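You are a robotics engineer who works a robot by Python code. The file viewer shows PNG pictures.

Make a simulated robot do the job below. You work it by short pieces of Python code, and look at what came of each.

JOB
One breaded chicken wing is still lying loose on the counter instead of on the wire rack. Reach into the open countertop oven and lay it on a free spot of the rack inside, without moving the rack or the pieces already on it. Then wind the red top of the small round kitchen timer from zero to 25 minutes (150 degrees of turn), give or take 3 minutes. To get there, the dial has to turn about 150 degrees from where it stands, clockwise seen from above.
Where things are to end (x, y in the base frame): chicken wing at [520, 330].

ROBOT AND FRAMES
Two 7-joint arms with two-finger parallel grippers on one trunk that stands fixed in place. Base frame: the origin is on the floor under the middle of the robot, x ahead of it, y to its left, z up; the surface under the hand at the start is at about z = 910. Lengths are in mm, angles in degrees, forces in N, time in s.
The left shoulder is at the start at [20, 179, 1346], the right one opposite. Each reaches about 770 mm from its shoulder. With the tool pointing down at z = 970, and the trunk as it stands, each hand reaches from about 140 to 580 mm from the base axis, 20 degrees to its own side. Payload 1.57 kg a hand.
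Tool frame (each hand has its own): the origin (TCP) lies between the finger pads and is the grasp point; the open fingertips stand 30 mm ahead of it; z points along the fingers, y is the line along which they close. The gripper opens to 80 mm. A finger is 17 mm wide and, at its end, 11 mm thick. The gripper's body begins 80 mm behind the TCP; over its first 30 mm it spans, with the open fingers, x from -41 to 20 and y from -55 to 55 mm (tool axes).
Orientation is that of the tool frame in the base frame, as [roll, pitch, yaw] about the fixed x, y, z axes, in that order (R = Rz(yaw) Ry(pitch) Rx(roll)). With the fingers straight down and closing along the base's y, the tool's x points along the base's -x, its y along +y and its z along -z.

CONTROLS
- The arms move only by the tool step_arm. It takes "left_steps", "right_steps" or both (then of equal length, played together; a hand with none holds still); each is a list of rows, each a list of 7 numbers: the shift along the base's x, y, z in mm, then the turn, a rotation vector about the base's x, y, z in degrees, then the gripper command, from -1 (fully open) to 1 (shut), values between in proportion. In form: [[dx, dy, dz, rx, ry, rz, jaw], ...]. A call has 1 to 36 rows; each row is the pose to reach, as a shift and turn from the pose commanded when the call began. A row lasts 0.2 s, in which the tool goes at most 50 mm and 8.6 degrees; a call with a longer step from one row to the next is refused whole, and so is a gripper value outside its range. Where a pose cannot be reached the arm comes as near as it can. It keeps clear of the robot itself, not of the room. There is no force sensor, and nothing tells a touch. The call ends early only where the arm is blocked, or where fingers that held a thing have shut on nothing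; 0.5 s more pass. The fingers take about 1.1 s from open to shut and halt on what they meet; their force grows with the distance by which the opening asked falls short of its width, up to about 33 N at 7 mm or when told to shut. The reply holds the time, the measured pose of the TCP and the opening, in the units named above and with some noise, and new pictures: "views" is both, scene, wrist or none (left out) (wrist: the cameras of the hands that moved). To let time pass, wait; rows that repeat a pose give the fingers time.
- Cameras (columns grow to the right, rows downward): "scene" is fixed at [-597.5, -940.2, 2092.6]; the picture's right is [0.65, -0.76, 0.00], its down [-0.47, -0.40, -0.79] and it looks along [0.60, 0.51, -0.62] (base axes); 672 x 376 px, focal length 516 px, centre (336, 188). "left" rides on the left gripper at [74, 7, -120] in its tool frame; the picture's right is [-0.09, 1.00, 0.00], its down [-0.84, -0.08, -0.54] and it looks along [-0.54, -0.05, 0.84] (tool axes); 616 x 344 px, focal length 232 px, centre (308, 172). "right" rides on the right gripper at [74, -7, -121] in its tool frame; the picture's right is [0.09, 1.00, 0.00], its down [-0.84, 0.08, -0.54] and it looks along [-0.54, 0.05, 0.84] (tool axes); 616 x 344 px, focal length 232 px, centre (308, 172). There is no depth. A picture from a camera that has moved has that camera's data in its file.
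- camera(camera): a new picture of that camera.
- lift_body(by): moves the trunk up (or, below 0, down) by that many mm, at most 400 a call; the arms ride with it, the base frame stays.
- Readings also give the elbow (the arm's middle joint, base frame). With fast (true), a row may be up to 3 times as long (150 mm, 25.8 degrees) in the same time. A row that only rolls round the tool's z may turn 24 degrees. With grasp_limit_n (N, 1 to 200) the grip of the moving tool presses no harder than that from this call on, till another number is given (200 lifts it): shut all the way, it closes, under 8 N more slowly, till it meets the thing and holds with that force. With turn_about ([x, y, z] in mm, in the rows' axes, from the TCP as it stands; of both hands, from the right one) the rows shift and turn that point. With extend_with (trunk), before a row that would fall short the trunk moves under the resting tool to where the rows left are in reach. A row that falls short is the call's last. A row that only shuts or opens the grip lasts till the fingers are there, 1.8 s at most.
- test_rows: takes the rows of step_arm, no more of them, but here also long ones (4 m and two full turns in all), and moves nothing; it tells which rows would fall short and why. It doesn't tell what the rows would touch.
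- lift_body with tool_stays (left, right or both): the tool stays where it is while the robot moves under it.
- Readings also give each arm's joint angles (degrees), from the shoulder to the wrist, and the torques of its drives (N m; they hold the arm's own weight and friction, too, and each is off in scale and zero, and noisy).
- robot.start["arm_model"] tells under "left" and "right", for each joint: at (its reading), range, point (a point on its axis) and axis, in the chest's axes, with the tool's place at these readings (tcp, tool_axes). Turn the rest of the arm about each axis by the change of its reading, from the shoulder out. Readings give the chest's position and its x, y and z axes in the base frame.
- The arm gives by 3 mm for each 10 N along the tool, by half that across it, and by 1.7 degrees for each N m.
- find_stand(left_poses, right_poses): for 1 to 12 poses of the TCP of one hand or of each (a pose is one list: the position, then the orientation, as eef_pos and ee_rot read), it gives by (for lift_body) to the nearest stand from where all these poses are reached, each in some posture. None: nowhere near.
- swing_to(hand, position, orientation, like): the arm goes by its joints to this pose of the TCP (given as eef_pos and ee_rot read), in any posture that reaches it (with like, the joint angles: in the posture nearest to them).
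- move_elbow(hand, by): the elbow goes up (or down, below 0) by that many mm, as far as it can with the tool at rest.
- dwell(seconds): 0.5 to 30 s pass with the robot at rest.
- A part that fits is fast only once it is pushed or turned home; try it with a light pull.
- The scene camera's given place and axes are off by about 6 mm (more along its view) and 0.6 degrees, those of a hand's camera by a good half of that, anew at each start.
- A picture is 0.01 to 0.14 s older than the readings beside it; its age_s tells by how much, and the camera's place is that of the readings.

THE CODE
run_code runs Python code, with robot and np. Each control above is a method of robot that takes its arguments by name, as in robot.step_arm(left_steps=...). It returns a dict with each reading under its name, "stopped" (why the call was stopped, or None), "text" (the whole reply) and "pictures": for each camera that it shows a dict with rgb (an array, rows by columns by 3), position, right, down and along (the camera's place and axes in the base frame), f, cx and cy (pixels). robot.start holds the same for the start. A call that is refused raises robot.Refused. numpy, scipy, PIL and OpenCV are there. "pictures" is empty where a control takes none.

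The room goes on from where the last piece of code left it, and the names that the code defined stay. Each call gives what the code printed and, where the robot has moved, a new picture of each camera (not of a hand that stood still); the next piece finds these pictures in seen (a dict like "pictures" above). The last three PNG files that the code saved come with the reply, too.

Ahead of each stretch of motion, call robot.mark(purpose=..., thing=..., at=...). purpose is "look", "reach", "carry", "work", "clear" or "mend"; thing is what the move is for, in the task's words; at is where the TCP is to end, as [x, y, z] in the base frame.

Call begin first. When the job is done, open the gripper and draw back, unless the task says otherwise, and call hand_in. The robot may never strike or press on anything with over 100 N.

Request:
begin()

```text
The code runs in /workdir/runs/start0.
clock: 0.0
left_eef_pos: [327.3, 90.8, 1355.8]
left_ee_rot: [-179.9, 0.0, 180.0]
left_width: 79.9
left_joint angles: [113.6, 35.3, -74.6, 104.7, 117.8, -111.5, 77.5]
left_joint torques: [10.93, 0.68, 5.33, -1.27, 0.03, 0.33, 0.08]
left_elbow: [250.0, 326.2, 1454.4]
right_eef_pos: [413.2, -181.7, 1300.5]
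right_ee_rot: [-179.9, 0.0, 180.0]
right_width: 79.8
right_joint angles: [99.0, 43.1, -70.3, 93.3, -81.2, 115.2, -126.6]
right_joint torques: [11.03, -1.19, 4.68, -1.57, 0.15, 0.02, -0.01]
right_elbow: [243.4, -361.1, 1388.7]
trunk travel left (down, up): [-399.0, 171.0]
chest position: [-0.4, 0.1, 1346.6]
chest axes: [[1.0, -0.0002, 0.0], [0.0002, 1.0, 0.0], [0.0, 0.0, 1.0]]
at 0 s; pictures: scene, right, left
```

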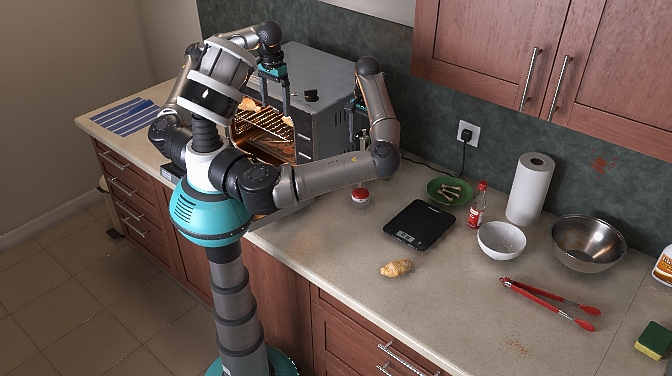

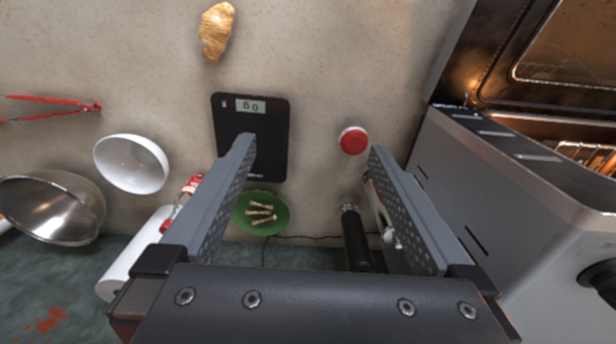

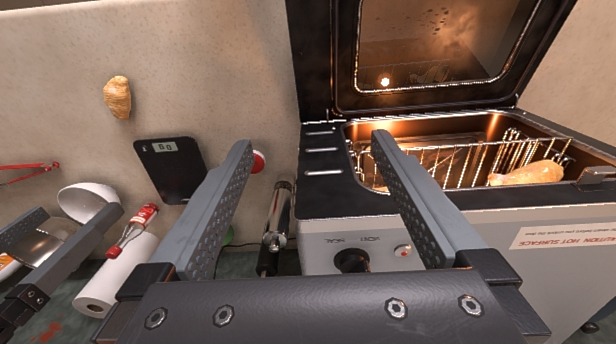

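```python
from PIL import Image
import json
S=robot.start
print(S.keys())
for k,p in S['pictures'].items():
    print(k,{a:(b if a!='rgb' else b.shape) for a,b in p.items()})
print(S['arm_model'])
def up(p,name,box=None,s=3):
    im=Image.fromarray(np.array(p['rgb']).astype(np.uint8))
    if box: im=im.crop(box)
    im=im.resize((int(im.width*s),int(im.height*s)),Image.LANCZOS); im.save(name)
P0=S['pictures']
up(P0['scene'],'a.png',(150,20,480,300),4)
up(P0['left'],'b.png',None,2.5)
up(P0['right'],'c.png',None,2.5)
```

```text
dict_keys(['stopped', 'text', 'clock', 'left_eef_pos', 'left_ee_rot', 'left_width', 'left_joint angles', 'left_joint torques', 'left_elbow', 'right_eef_pos', 'right_ee_rot', 'right_width', 'right_joint angles', 'right_joint torques', 'right_elbow', 'trunk travel left (down, up)', 'chest position', 'chest axes', 'pictures', 'arm_model'])
scene {'position': array([-597.5, -940.2, 2092.6]), 'right': array([ 0.6499, -0.7601,  0.    ]), 'down': array([-0.4679, -0.4001, -0.788 ]), 'along': array([ 0.5989,  0.5121, -0.6156]), 'f': 516.5, 'cx': 336.0, 'cy': 188.0, 'age_s': 0.038, 'rgb': (376, 672, 3)}
right {'position': array([ 341.2, -188.1, 1419.8]), 'right': array([-9.180e-02,  9.958e-01,  6.000e-04]), 'down': array([0.8361, 0.0768, 0.5432]), 'along': array([ 0.5408,  0.0504, -0.8396]), 'f': 232.1, 'cx': 308.0, 'cy': 172.0, 'age_s': 0.042, 'rgb': (344, 616, 3)}
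left {'position': array([ 251.8,   97.9, 1476.3]), 'right': array([ 9.330e-02,  9.956e-01, -6.000e-04]), 'down': array([ 0.8376, -0.0782,  0.5406]), 'along': array([ 0.5382, -0.051 , -0.8413]), 'f': 232.1, 'cx': 308.0, 'cy': 172.0, 'age_s': 0.041, 'rgb': (344, 616, 3)}
{'left': {'at': [113.56, 35.27, -74.64, 104.7, 117.84, -111.53, 77.52], 'range': [[-66.0, 170.0], [-23.0, 147.0], [-147.0, 147.0], [2.0, 144.0], [-164.0, 164.0], [-115.0, 115.0], [-172.0, 172.0]], 'point': [[20.0, 113.2, 0.0], [20.0, 179.2, 0.0], [85.4, 229.7, 28.5], [249.4, 325.1, 108.2], [290.1, 257.1, 152.1], [326.9, 91.2, 219.2], [326.9, 91.1, 164.2]], 'axis': [[0.0, -1.0, 0.0], [-0.3997, 0.0, 0.9167], [-0.7484, -0.5775, -0.3263], [0.5256, -0.2163, -0.8228], [-0.2014, 0.908, -0.3673], [-0.9763, -0.2162, 0.0007], [0.0006, 0.0006, 1.0]], 'slides': [False, False, False, False, False, False, False], 'tcp': [326.8, 91.0, 9.2], 'tool_axes': [[-1.0, -0.0001, 0.0006], [-0.0001, 1.0, -0.0006], [-0.0006, -0.0006, -1.0]]}, 'right': {'at': [98.99, 43.1, -70.27, 93.34, -81.21, 115.16, -126.63], 'range': [[-66.0, 170.0], [-23.0, 147.0], [-147.0, 147.0], [2.0, 144.0], [-164.0, 164.0], [-115.0, 115.0], [-172.0, 172.0]], 'point': [[20.0, -113.2, 0.0], [20.0, -179.2, 0.0], [83.0, -238.9, 10.0], [246.5, -358.7, 45.5], [314.3, -314.5, 86.1], [412.9, -181.8, 164.1], [413.0, -181.7, 109.1]], 'axis': [[0.0, -1.0, 0.0], [0.1562, 0.0, -0.9877], [0.7212, -0.6833, 0.1141], [-0.3748, -0.2464, 0.8937], [0.5395, 0.726, 0.4264], [-0.8024, 0.5968, -0.0009], [0.0016, 0.0006, -1.0]], 'slides': [False, False, False, False, False, False, False], 'tcp': [413.2, -181.6, -45.9], 'tool_axes': [[-1.0, 0.0003, -0.0016], [0.0003, 1.0, 0.0006], [0.0016, 0.0006, -1.0]]}}
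at 0 s; pictures: a.png, b.png, c.png
```

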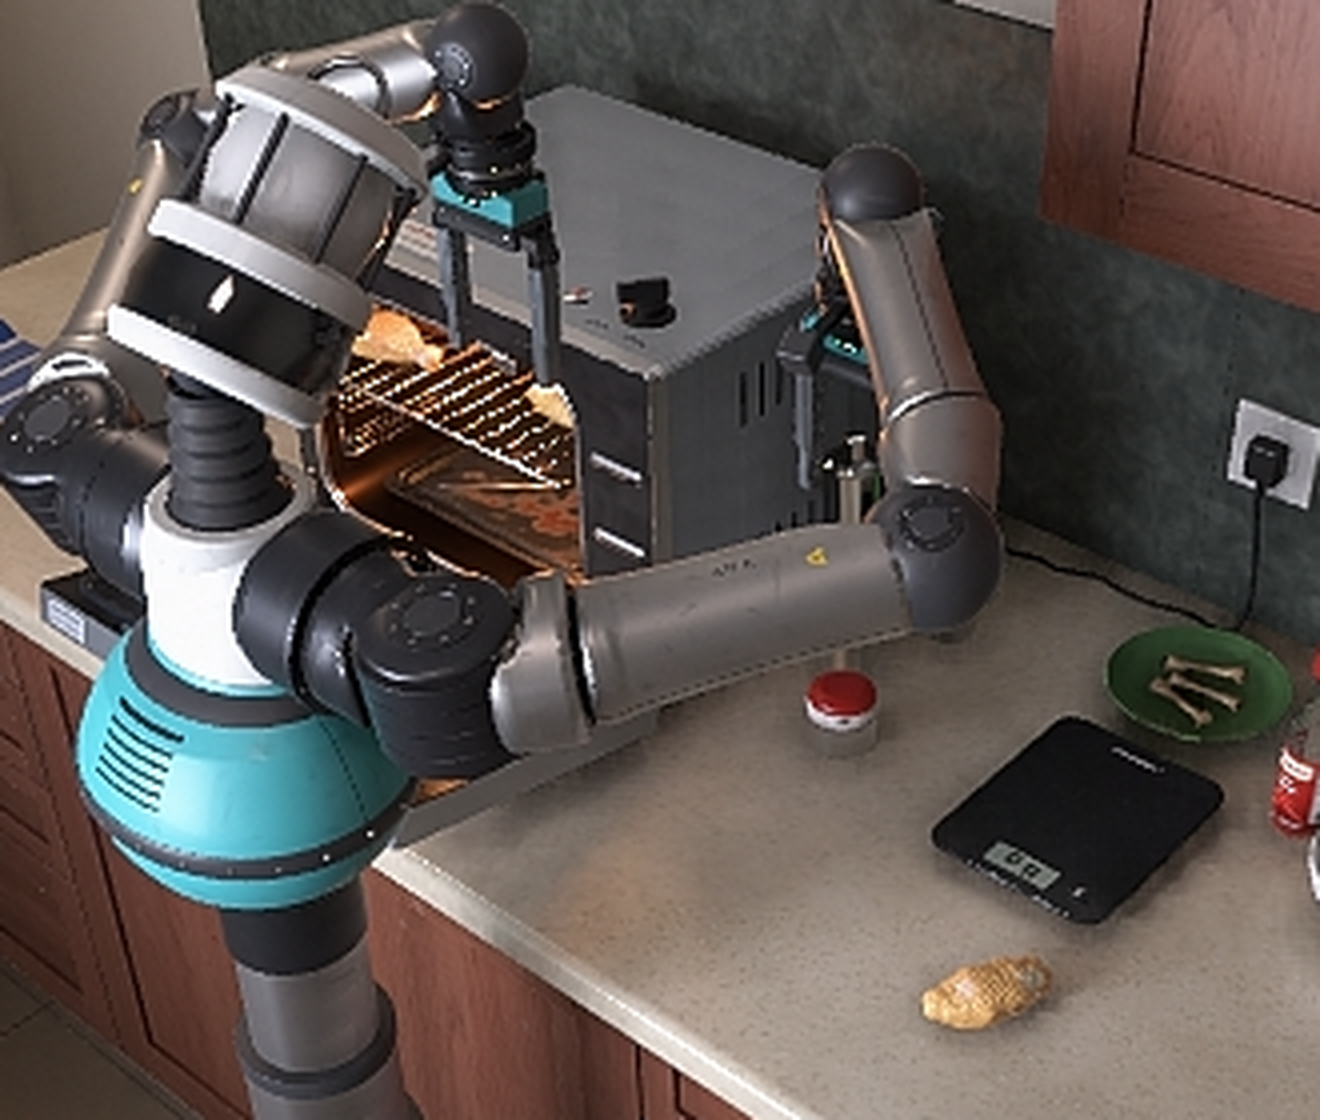

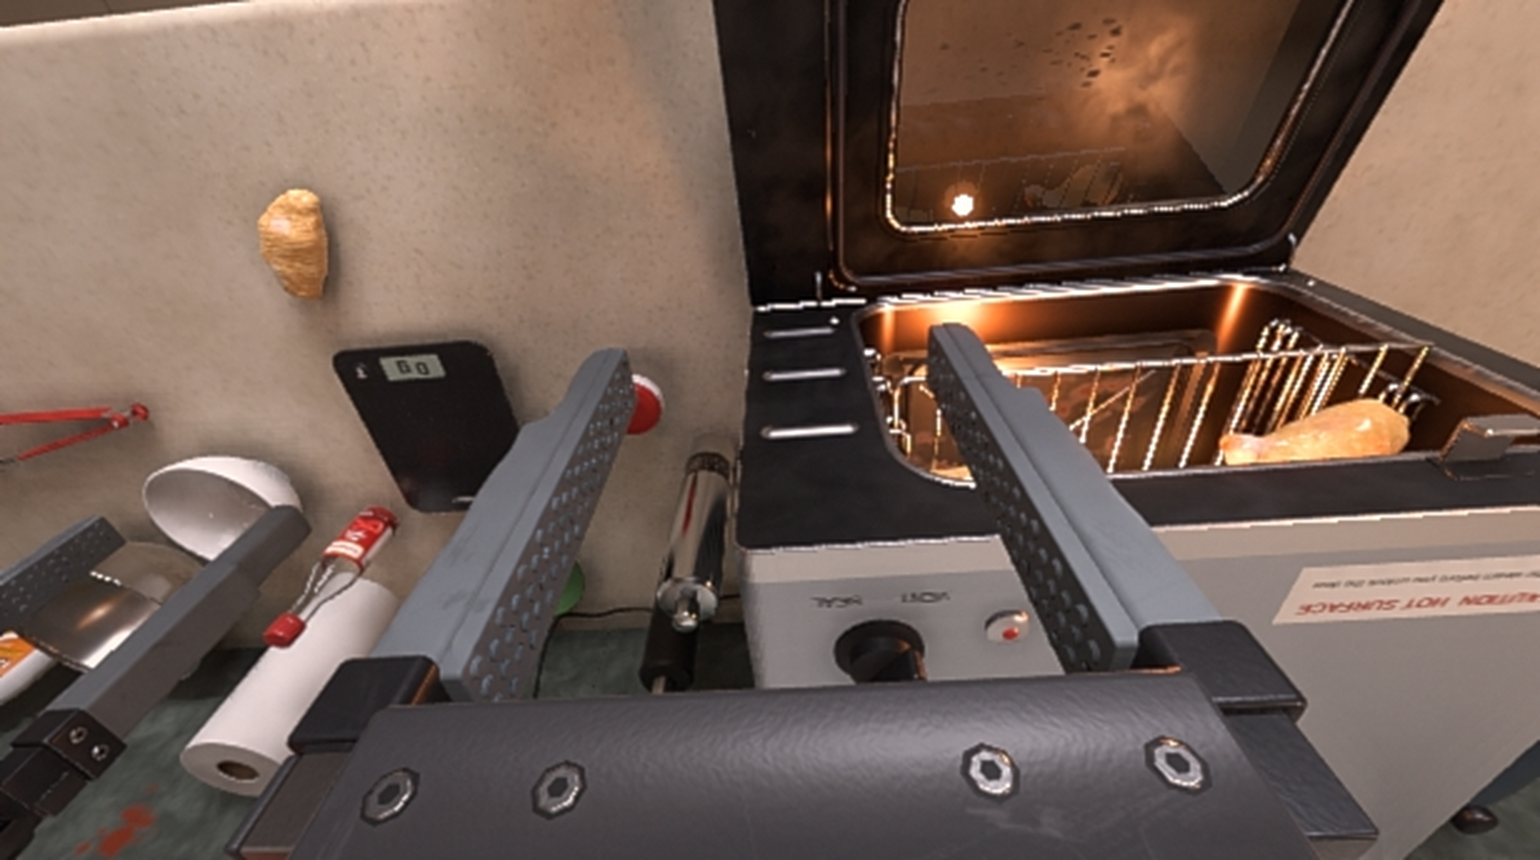

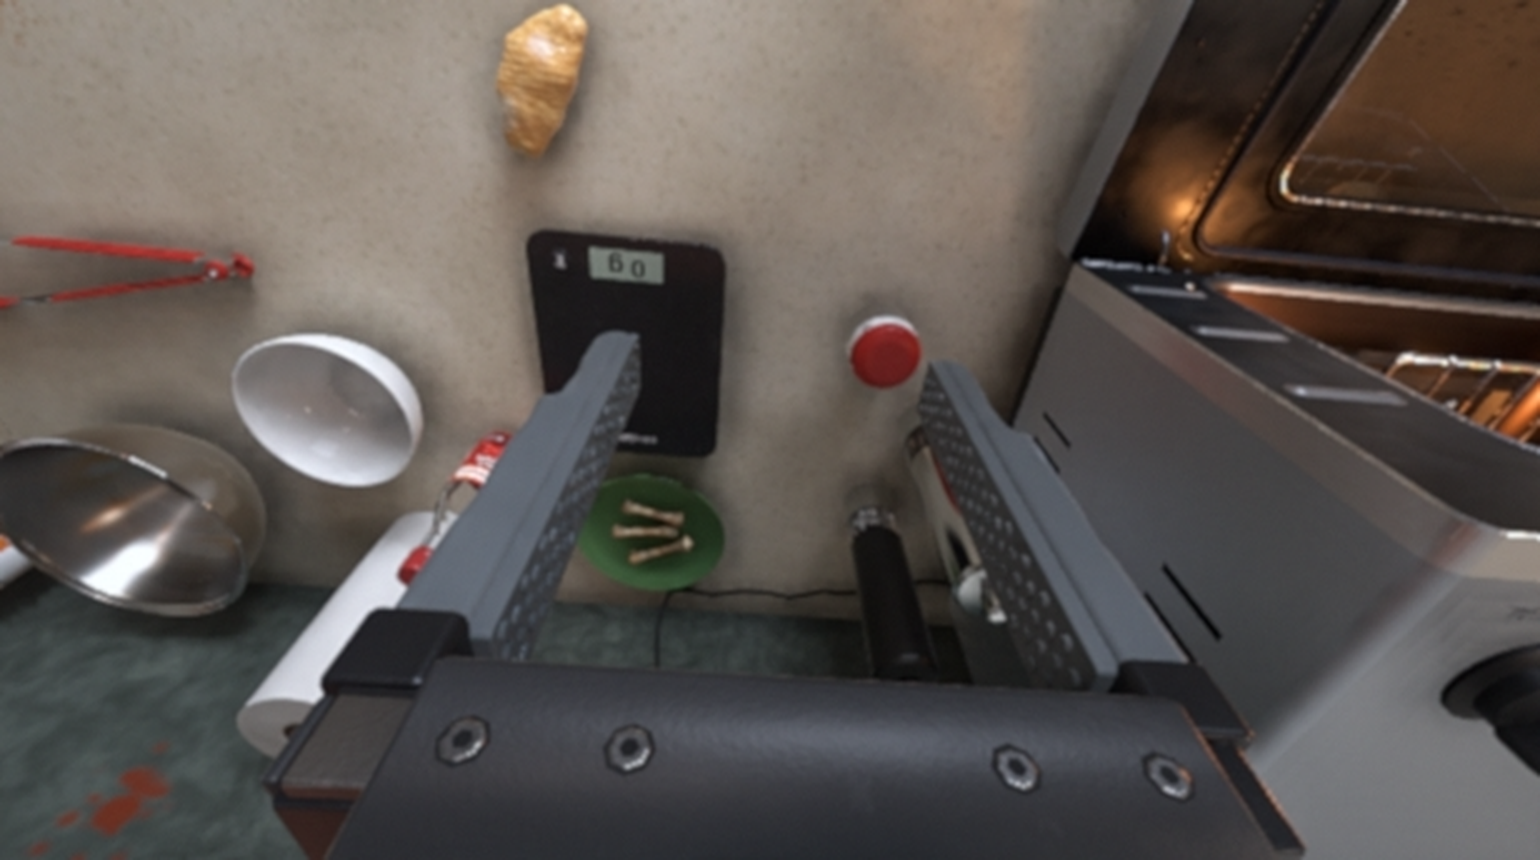

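```python
from scipy.spatial.transform import Rotation as Rot
np.set_printoptions(precision=1,suppress=True)
def ray(p,u,v):
    d=np.array(p['along'])+np.array(p['right'])*(u-p['cx'])/p['f']+np.array(p['down'])*(v-p['cy'])/p['f']
    return np.array(p['position'],float),d/np.linalg.norm(d)
def onz(p,u,v,z,ax=2):
    o,d=ray(p,u,v); return o+d*(z-o[ax])/d[ax]
def tri(*obs):
    A=np.zeros((3,3));b=np.zeros(3);rs=[]
    for p,u,v in obs:
        o,d=ray(p,u,v);M=np.eye(3)-np.outer(d,d);A+=M;b+=M@o;rs.append((o,M))
    x=np.linalg.solve(A,b)
    return x,[round(float(np.linalg.norm(M@(x-o))),1) for o,M in rs]
def proj(p,X):
    d=np.array(X,float)-p['position'];z=d@p['along']
    return np.array([p['cx']+p['f']*(d@p['right'])/z,p['cy']+p['f']*(d@p['down'])/z])
sc,L,R=P0['scene'],P0['left'],P0['right']
def s(u,v): return (sc,150+u/4,20+v/4)
def l(u,v): return (L,u/2.5,v/2.5)
def r(u,v): return (R,u/2.5,v/2.5)
print('wing',tri(s(987,990),l(294,243),r(542,80)))
print('wing near end',tri(l(300,190),r(566,6)),'far',tri(l(312,298),r(532,155)))
print('timer top',tri(s(841,689),r(886,355)), tri(s(841,689),r(886,355),l(632,408)))
print('oven top front right corner',tri(s(655,375),l(742,548),r(1490,540)))
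print('oven bottom front right',tri(l(752,307),r(1080,262)))
print('bar1',tri(l(810,431),r(1345,394),s(617,466)))
print('bar2',tri(l(803,374),r(1242,333),s(619,541)))
print('knob',tri(s(645,305),l(878,655)))
print('rack front right corner',tri(l(900,380),r(1400,358),s(560,487)))
print('drum', tri(s(395,338),l(1330,435)))
print('drum tip',tri(s(432,355),l(1235,447)))
print('scale corner',tri(s(935,835),l(485,343),r(722,250)),tri(s(1095,922),l(335,352),r(530,233)))
for u,v in [(390,845),(42,585),(42,625)]:
    print(onz(*s(u,v),910),onz(*s(u,v),950))
```

```text
wing (array([ 365.3, -361.6,  916.1]), [2.1, 9.2, 9.5])
wing near end (array([ 319.4, -335.6,  914. ]), [6.6, 6.6]) far (array([ 415.2, -366.3,  928.5]), [7.7, 7.7])
timer top (array([560.8, -62.6, 939.8]), [1.3, 1.3]) (array([547.9, -71.7, 955.8]), [3.1, 6.7, 4.2])
oven top front right corner (array([ 456.1,   62.6, 1267.7]), [9.0, 3.4, 8.9])
oven bottom front right (array([448.6,  64.1, 967.3]), [6.0, 6.0])
bar1 (array([ 455. ,  104.3, 1164.2]), [0.4, 6.4, 6.3])
bar2 (array([ 454.3,  104.7, 1087.9]), [1.7, 7.3, 6.0])
knob (array([ 529.5,  130.9, 1273.1]), [3.2, 3.2])
rack front right corner (array([ 448.7,  169.5, 1120.4]), [1.5, 8.3, 7.7])
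drum (array([ 528.3,  478.9, 1117. ]), [8.9, 8.9])
drum tip (array([ 534.1,  423.9, 1113.1]), [2.4, 2.4])
scale corner (array([ 482.6, -222.6,  912.9]), [4.4, 7.0, 7.5]) (array([ 480.1, -384.2,  914.8]), [3.7, 9.6, 8.3])
[180.4 116.2 910. ] [154.1  80.4 950. ]
[210.2 658.3 910. ] [182.9 604.2 950. ]
[171.6 602.1 910. ] [145.6 550.  950. ]
at 0 s; pictures: none, as the robot has not moved
```

```python
def avg(cam,n=6):
    ps=[robot.camera(camera=cam)['pictures'][cam] for i in range(n)]
    p=dict(ps[-1]); p['rgb']=np.mean([np.array(q['rgb'],float) for q in ps],0)
    for k in ['position','right','down','along']:
        p[k]=np.mean([q[k] for q in ps],0)
    return p
A0={c:avg(c,5) for c in ['scene','left','right']}
from PIL import ImageDraw
def view(p,name,box=None,s=4,pts=None,lines=None,grid=20,gamma=1.0):
    a=np.clip(np.array(p['rgb'],float),0,255); a=255*(a/255)**gamma
    im=Image.fromarray(a.astype(np.uint8))
    if box is None: box=(0,0,im.width,im.height)
    im=im.crop(box); im=im.resize((int(im.width*s),int(im.height*s)),Image.BICUBIC)
    d=ImageDraw.Draw(im)
    f=lambda uv:((uv[0]-box[0])*s,(uv[1]-box[1])*s)
    if grid:
        for u in range((box[0]//grid+1)*grid,box[2],grid):
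            x=(u-box[0])*s; d.line([(x,0),(x,8)],fill='yellow'); d.text((x+2,8),str(u),fill='yellow')
        for v in range((box[1]//grid+1)*grid,box[3],grid):
            y=(v-box[1])*s; d.line([(0,y),(8,y)],fill='yellow'); d.text((10,y-4),str(v),fill='yellow')
    for X in (pts if pts is not None else []):
        x,y=f(proj(p,X)); d.ellipse([x-3,y-3,x+3,y+3],outline='lime')
    for ln in (lines or []):
        d.line([f(proj(p,X)) for X in ln],fill='cyan')
    im.save(name)
def Rm(rpy): return Rot.from_euler('xyz',rpy,degrees=True).as_matrix()
def toolpts(pos,rpy,w,side):
    Rr=Rm(rpy);pts=[[sx*8.5,sy*w/2,30] for sx in(-1,1) for sy in(-1,1)]+[[74,7*side,-120]]+[[x,y,z] for x in(-41,20) for y in(-55,55) for z in(-80,-110)]
    return [np.array(pos)+Rr@np.array(q) for q in pts]
tl=toolpts(S['left_eef_pos'],S['left_ee_rot'],80,1);tr=toolpts(S['right_eef_pos'],S['right_ee_rot'],80,-1)
view(A0['scene'],'a.png',(215,10,410,180),7,pts=tl+tr+[[520,330,1115]],gamma=0.75)
view(A0['left'],'b.png',(220,80,616,280),4,pts=tl[:4]+[[520,330,1115]],gamma=0.75)
view(A0['right'],'c.png',(190,0,616,280),3.6,pts=tr[:4],gamma=0.75)
for c in A0: print(A0[c]['position'],A0[c]['along']*1000)
```

```text
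[-597.5 -940.2 2092.6] [ 598.9  512.1 -615.6]
[ 251.8   97.9 1476.3] [ 538.2  -51.  -841.3]
[ 341.2 -188.1 1419.8] [ 540.8   50.4 -839.6]
at 0 s; pictures: a.png, b.png, c.png
```

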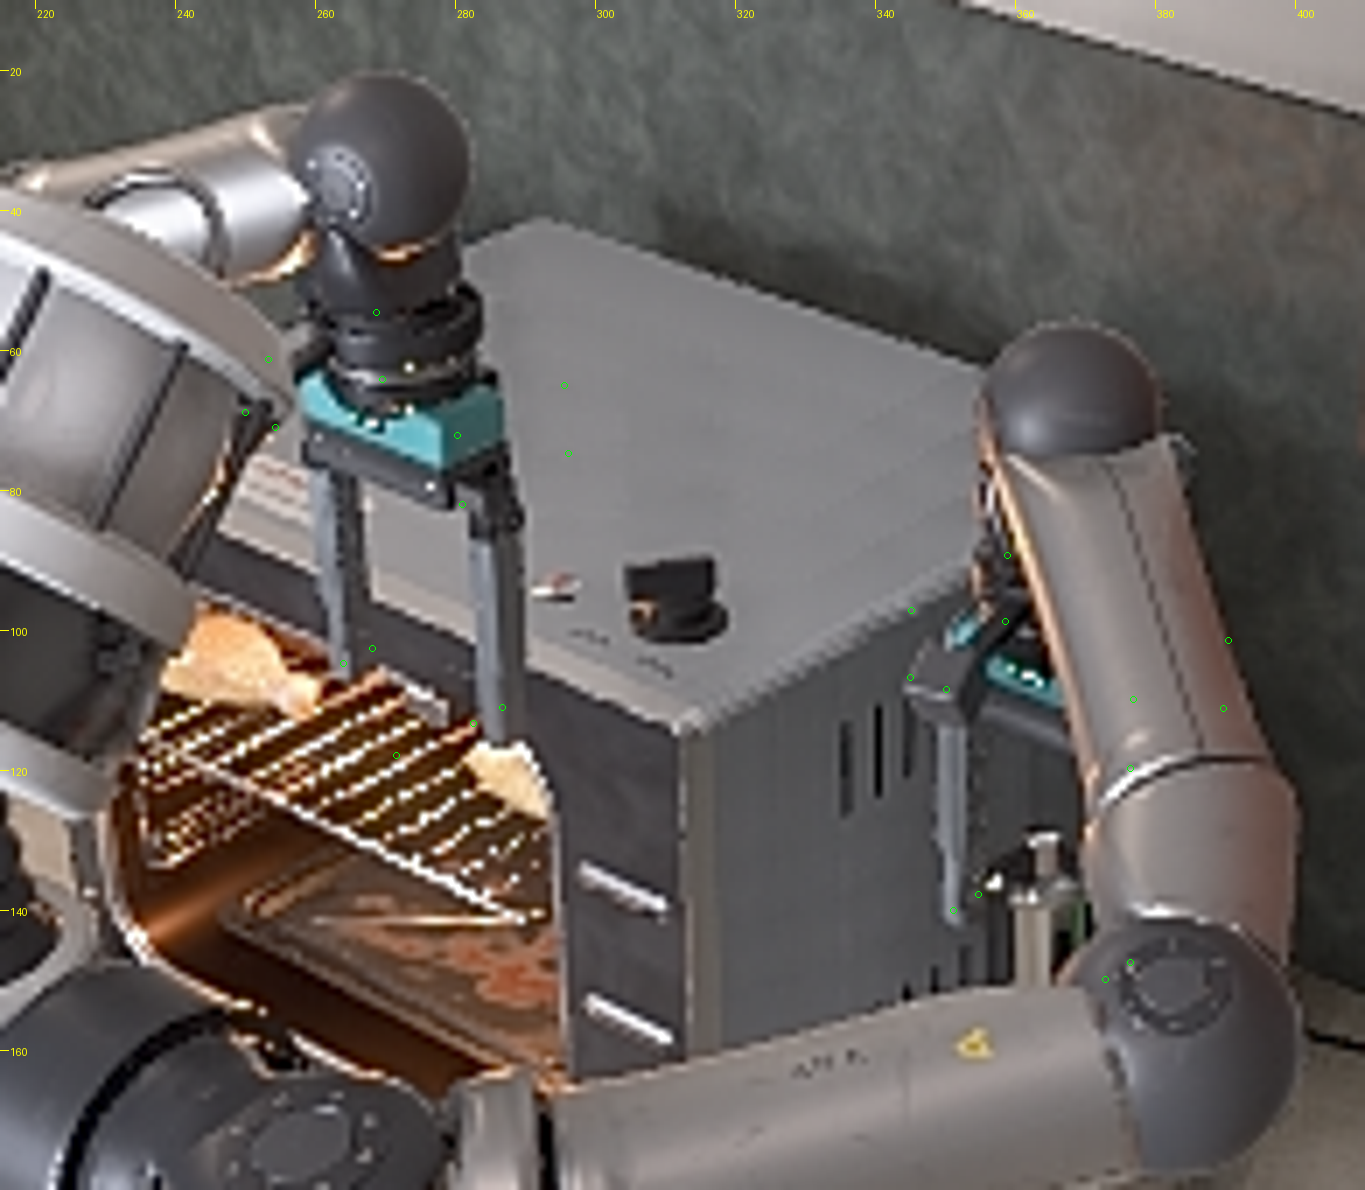

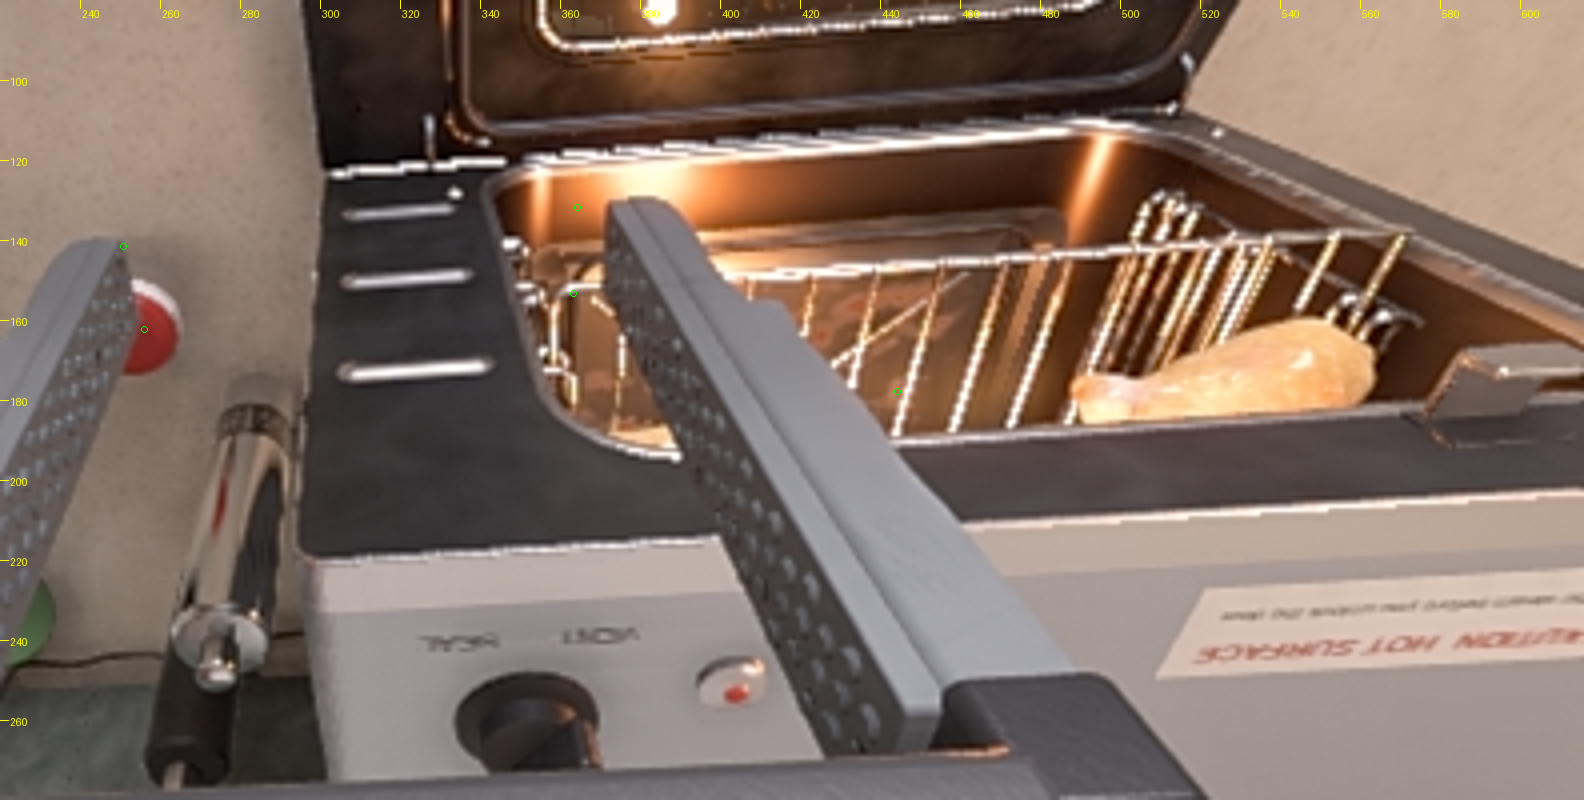

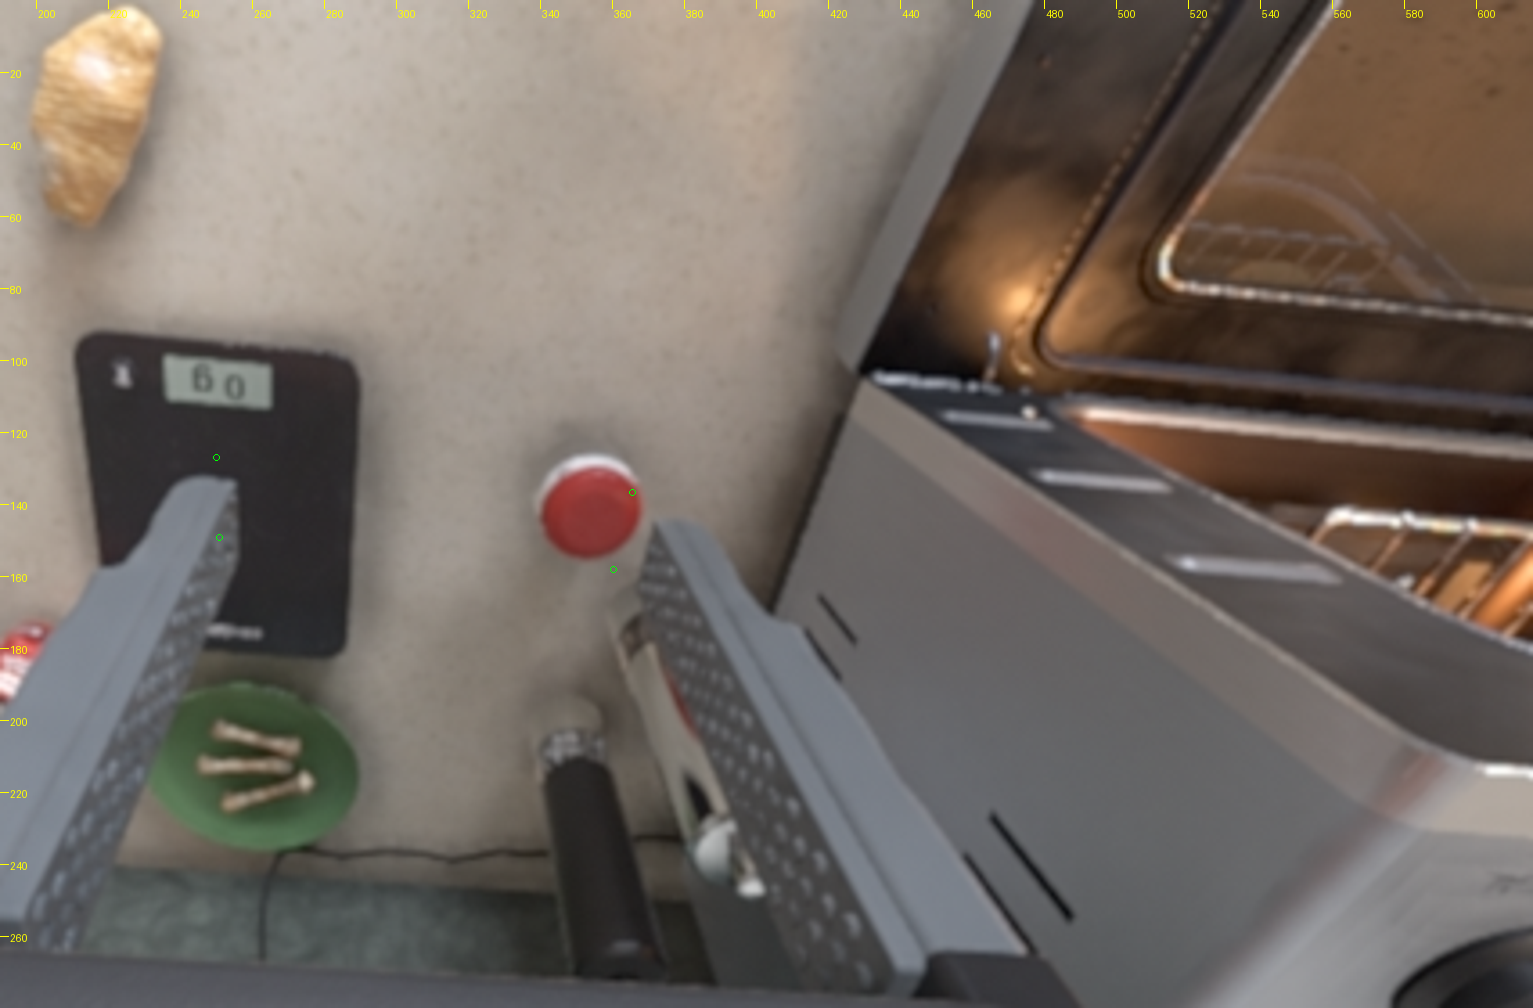

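```python
view(A0['scene'],'a.png',(340,140,570,300),6,gamma=0.75,grid=10)
view(A0['left'],'b.png',(0,60,300,330),4.5,gamma=0.75,grid=10)
view(A0['right'],'c.png',(60,0,400,320),4,gamma=0.75,grid=10)
```

```text
at 0 s; pictures: a.png, b.png, c.png
```

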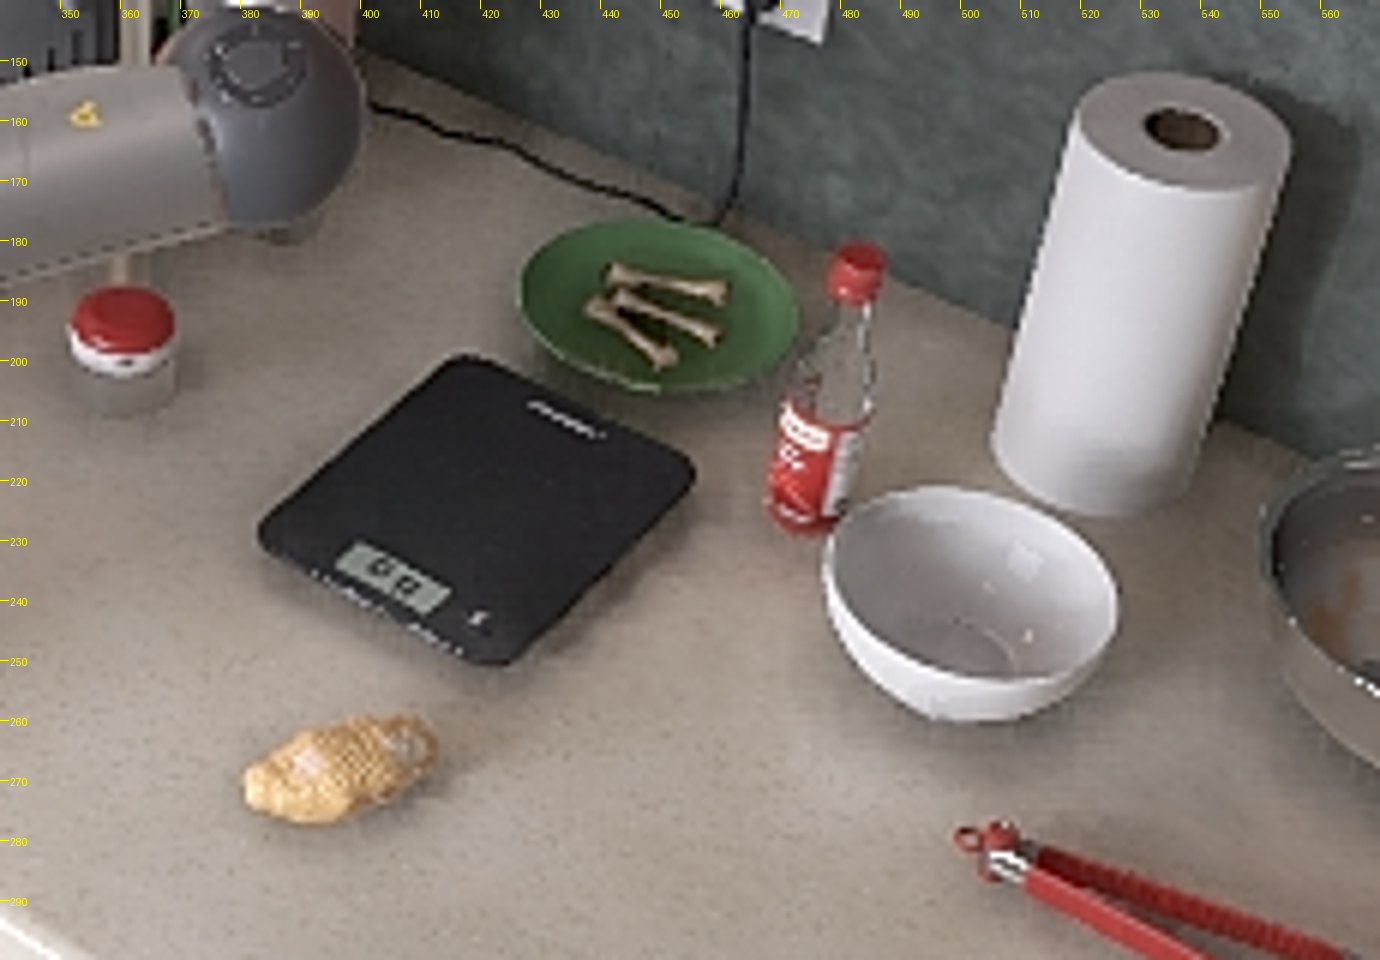

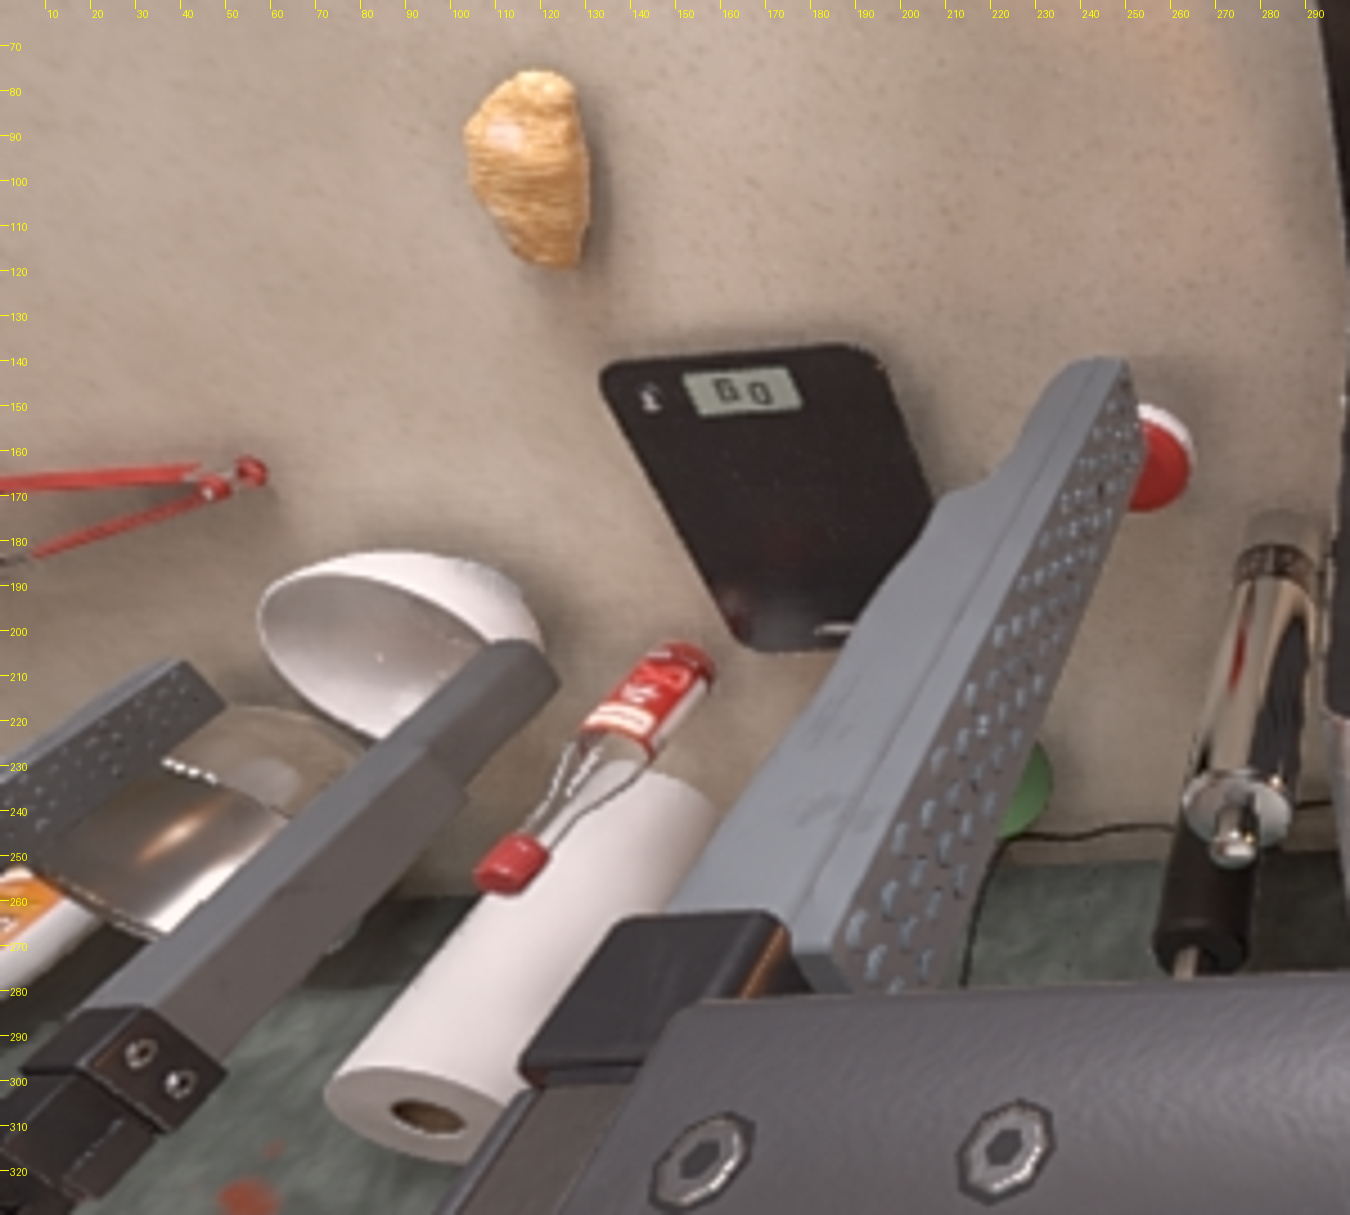

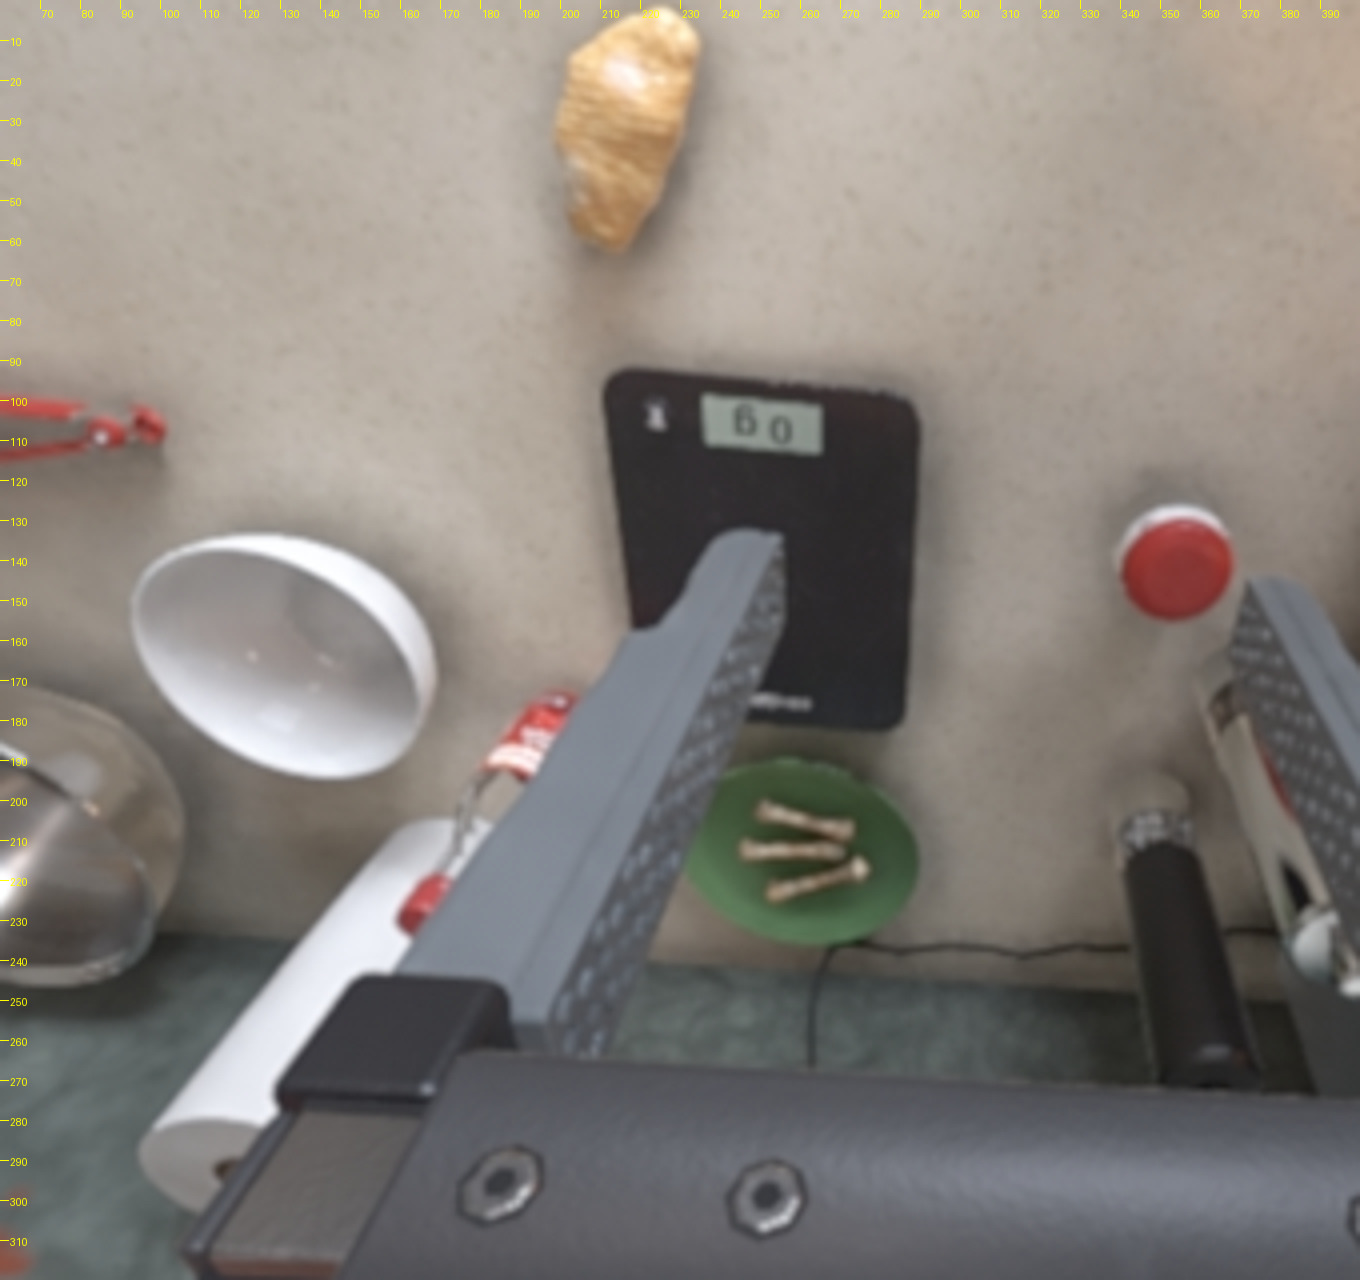

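```python
from scipy.optimize import least_squares
views={'s0':('scene',A0['scene'],None),'l0':('left',A0['left'],(np.array(S['left_eef_pos']),Rm(S['left_ee_rot']))),'r0':('right',A0['right'],(np.array(S['right_eef_pos']),Rm(S['right_ee_rot'])))}
s6=lambda u,v:('s0',340+u/6,140+v/6); s7=lambda u,v:('s0',215+u/7,10+v/7)
l45=lambda u,v:('l0',u/4.5,60+v/4.5); l4=lambda u,v:('l0',220+u/4,80+v/4); l25=lambda u,v:('l0',u/2.5,v/2.5)
r4=lambda u,v:('r0',60+u/4,v/4); r36=lambda u,v:('r0',190+u/3.6,v/3.6); r25=lambda u,v:('r0',u/2.5,v/2.5)
F={
'd1':[s6(335,566),l45(787,366),r4(823,404)],
'd2':[s6(362,542),l45(803,409),r4(823,455)],
'd3':[s6(451,591),l45(699,417),r4(704,445)],
'd4':[s6(424,617),l45(682,373),r4(701,394)],
'pw':[s6(478,618),l45(651,398),r4(656,416)],
'towel':[s6(1184,130),l45(428,1116)],
'cap':[s6(857,270),l45(512,864)],
'ring':[s6(968,839),l45(251,471),r4(149,424)],
'timer':[s6(123,313),r4(1177,571)],
'b1':[s7(624,891),l4(416,370),r36(1255,569)],
'b2':[s7(629,1020),l4(406,279),r36(1103,481)],
'b3':[l4(399,212),r36(997,420)],
'dot':[l4(455,194),r36(1030,412)],
'red':[s7(562,581),l4(736,694)],
'mill':[s7(1045,838),l45(1236,852),r36(750,887)],
'bone1':[s6(620,274),r4(859,869)],
'bone2':[s6(718,292),r4(773,890)],
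'bone3':[s6(666,355),r4(764,811)],
'corner':[s7(692,725),l4(312,559),r36(1475,766)],
}
# features fixed on the tool: name -> (obs list)
TF={'sc-2':[l45(702,1163),r4(501,1185)],'sc-1':[l45(1006,1152),r4(766,1198)],'sc1':[l25(991,771),r25(1016,769)],'sc2':[l25(1177,765),r25(1170,777)],
 'tip-':[l45(1122,360),r4(783,535)],'tip+':[l4(610,203),r4(1248,578)]}
def fk_wrist(pos,rpy): return np.array(pos)-210*Rm(rpy)[:,2]
KN=[(fk_wrist(S['left_eef_pos'],S['left_ee_rot']),s7(381,162),1.0),(fk_wrist(S['right_eef_pos'],S['right_ee_rot']),s7(1071,411),1.0),
    (np.array(S['right_eef_pos'])+[0,46,-30],s7(953,918),1.0),(np.array(S['left_eef_pos'])+[0,-46,-30],s7(505,738),1.0),
    (np.array(S['right_eef_pos'])+[-8.5,-41,-30],l45(180,657),1.5),(np.array(S['right_eef_pos'])+[8.5,-41,-30],l45(226,706),1.5)]
CI={'scene':0,'left':1,'right':2}
def corr(p,c):
    q=dict(p);B=np.array([p['right'],p['down'],p['along']]).T
    B2=B@Rot.from_rotvec(np.radians(c[3:6])).as_matrix()
    q['position']=np.array(p['position'])+B@c[:3];q['right'],q['down'],q['along']=B2.T;q['f']=p['f']*(1+c[6]/100);return q
def BA(verbose=True,extra=None):
    names=list(F)
    X0=[tri(*[(views[v][1],a,b) for v,a,b in F[n]])[0] for n in names]
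    x0=np.r_[np.zeros(21),[20,-90,18,33,41.5,29],np.ravel(X0)]
    def res(x,rep=False):
        C=x[:21].reshape(3,7);t=x[21:27];X=x[27:].reshape(-1,3)
        V={k:corr(p,C[CI[c]]) for k,(c,p,_) in views.items()}
        out=[]
        for n,P in zip(names,X):
            e=[proj(V[v],P)-[a,b] for v,a,b in F[n]];out+=list(np.ravel(e)/0.6)
            if rep: print(n,P,np.ravel(e))
        tp={'sc-2':[t[0],-t[3],t[1]],'sc-1':[t[0],-t[2],t[1]],'sc1':[t[0],t[2],t[1]],'sc2':[t[0],t[3],t[1]],'tip-':[8.5,-t[4],t[5]],'tip+':[8.5,t[4],t[5]]}
        for n in TF:
            for v,a,b in TF[n]:
                o,Rr=views[v][2];e=proj(V[v],o+Rr@np.array(tp[n]))-[a,b];out+=list(e/0.8)
                if rep: print(n,v,e)
        for P,(v,a,b),sg in KN:
            e=proj(V[v],P)-[a,b];out+=list(e/sg)
            if rep: print('kn',v,e)
        out+=list(C[0]/[4,4,8,.4,.4,.4,1])+list(C[1]/[2.5,2.5,4,.3,.3,.3,1])+list(C[2]/[2.5,2.5,4,.3,.3,.3,1])
        out+=[(t[0]-20)/2,(t[1]+90)/10,(t[4]-41)/1,(t[5]-30)/1]
        if extra: out+=extra(dict(zip(names,X)))
        return np.array(out)
    o=least_squares(res,x0,loss='soft_l1')
    if verbose: res(o.x,True)
    print(np.round(o.x[:21].reshape(3,7),2).tolist(),o.x[21:27],o.cost)
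    return o.x[:21].reshape(3,7),dict(zip(names,o.x[27:].reshape(-1,3)))
C,X=BA()
```

```text
d1 [ 483.8 -270.2  925.6] [-0.4 -0.   0.1 -0.1 -0.4  0.1]
d2 [ 510.9 -270.7  926.2] [-0.1 -0.3  0.3 -0.2 -0.5 -0. ]
d3 [ 509.9 -332.7  928.4] [ 0.6 -0.5  0.2 -0.2  0.  -0.2]
d4 [ 483.3 -332.5  926.3] [ 0.3 -0.1 -0.   0.1  0.2 -0.2]
pw [ 496.7 -356.3  928.9] [-0.1  0.3 -0.2  0.3  0.2 -0. ]
towel [ 862.6 -542.2 1140.1] [-0.   0.1  0.   0. ]
cap [ 705.6 -441.2 1085.4] [-0.2  0.4  0.   0.3]
ring [ 527.  -628.3  924.6] [ 0.   0.1 -0.2  0.2  0.2 -0.1]
timer [541.6 -76.2 969.5] [ 0.1 -0.   0.1 -0. ]
b1 [ 451.7  102.1 1167.8] [-0.2 -0.2 -0.1 -0.3 -0.1  0.2]
b2 [ 451.7  101.6 1092.3] [ 0.1  0.  -0.  -0.1  0.   0.1]
b3 [ 452.   101.3 1016. ] [-0. -0.  0.  0.]
dot [452.8 132.3 994.3] [-0.1 -0.2  0.   0.2]
red [ 514.8  196.5 1274.6] [-0.   0.1  0.   0. ]
mill [ 645.4   -8.6 1150.5] [ 1.1 -0.  -0.1 -0.2  0.3  0. ]
bone1 [ 824.  -247.3  917.2] [-0.2  0.3 -0.1  0.3]
bone2 [ 838.8 -308.   927.3] [ 0.2 -0.2  0.1 -0.2]
bone3 [ 769.4 -312.8  922. ] [ 0.1 -0.1  0.  -0.1]
corner [ 450.4   66.2 1270. ] [-3.3  0.3 -0.   0.6 -0.  -0.2]
sc-2 l0 [ 0.  -0.2]
sc-2 r0 [-0.2  0.2]
sc-1 l0 [-0.1 -0.3]
sc-1 r0 [0.2 0.2]
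sc1 l0 [-0.1  0.5]
sc1 r0 [ 0.3 -0.1]
sc2 l0 [ 0.1 -0. ]
sc2 r0 [-0.4 -0.3]
tip- l0 [ 0.5 -0. ]
tip- r0 [-0.8  0.3]
tip+ l0 [-0.5 -0. ]
tip+ r0 [ 0.5 -0.6]
kn s0 [ 0.3 -0.3]
kn s0 [-0.7  0.5]
kn s0 [ 1.1 -0.5]
kn s0 [-0.1  0. ]
kn l0 [ 0.3 -0.1]
kn l0 [0.3 0. ]
[[-0.71, -0.36, -0.02, 0.25, -0.07, 0.05, -0.08], [-2.19, -0.51, 8.06, -0.13, 0.09, -0.63, 0.07], [-3.4, -3.81, -0.42, 0.29, -0.22, -0.03, 0.1]] [ 19.9 -88.   18.5  33.7  40.8  29.8] 19.147822227274933
at 0 s; pictures: none, as the robot has not moved
```

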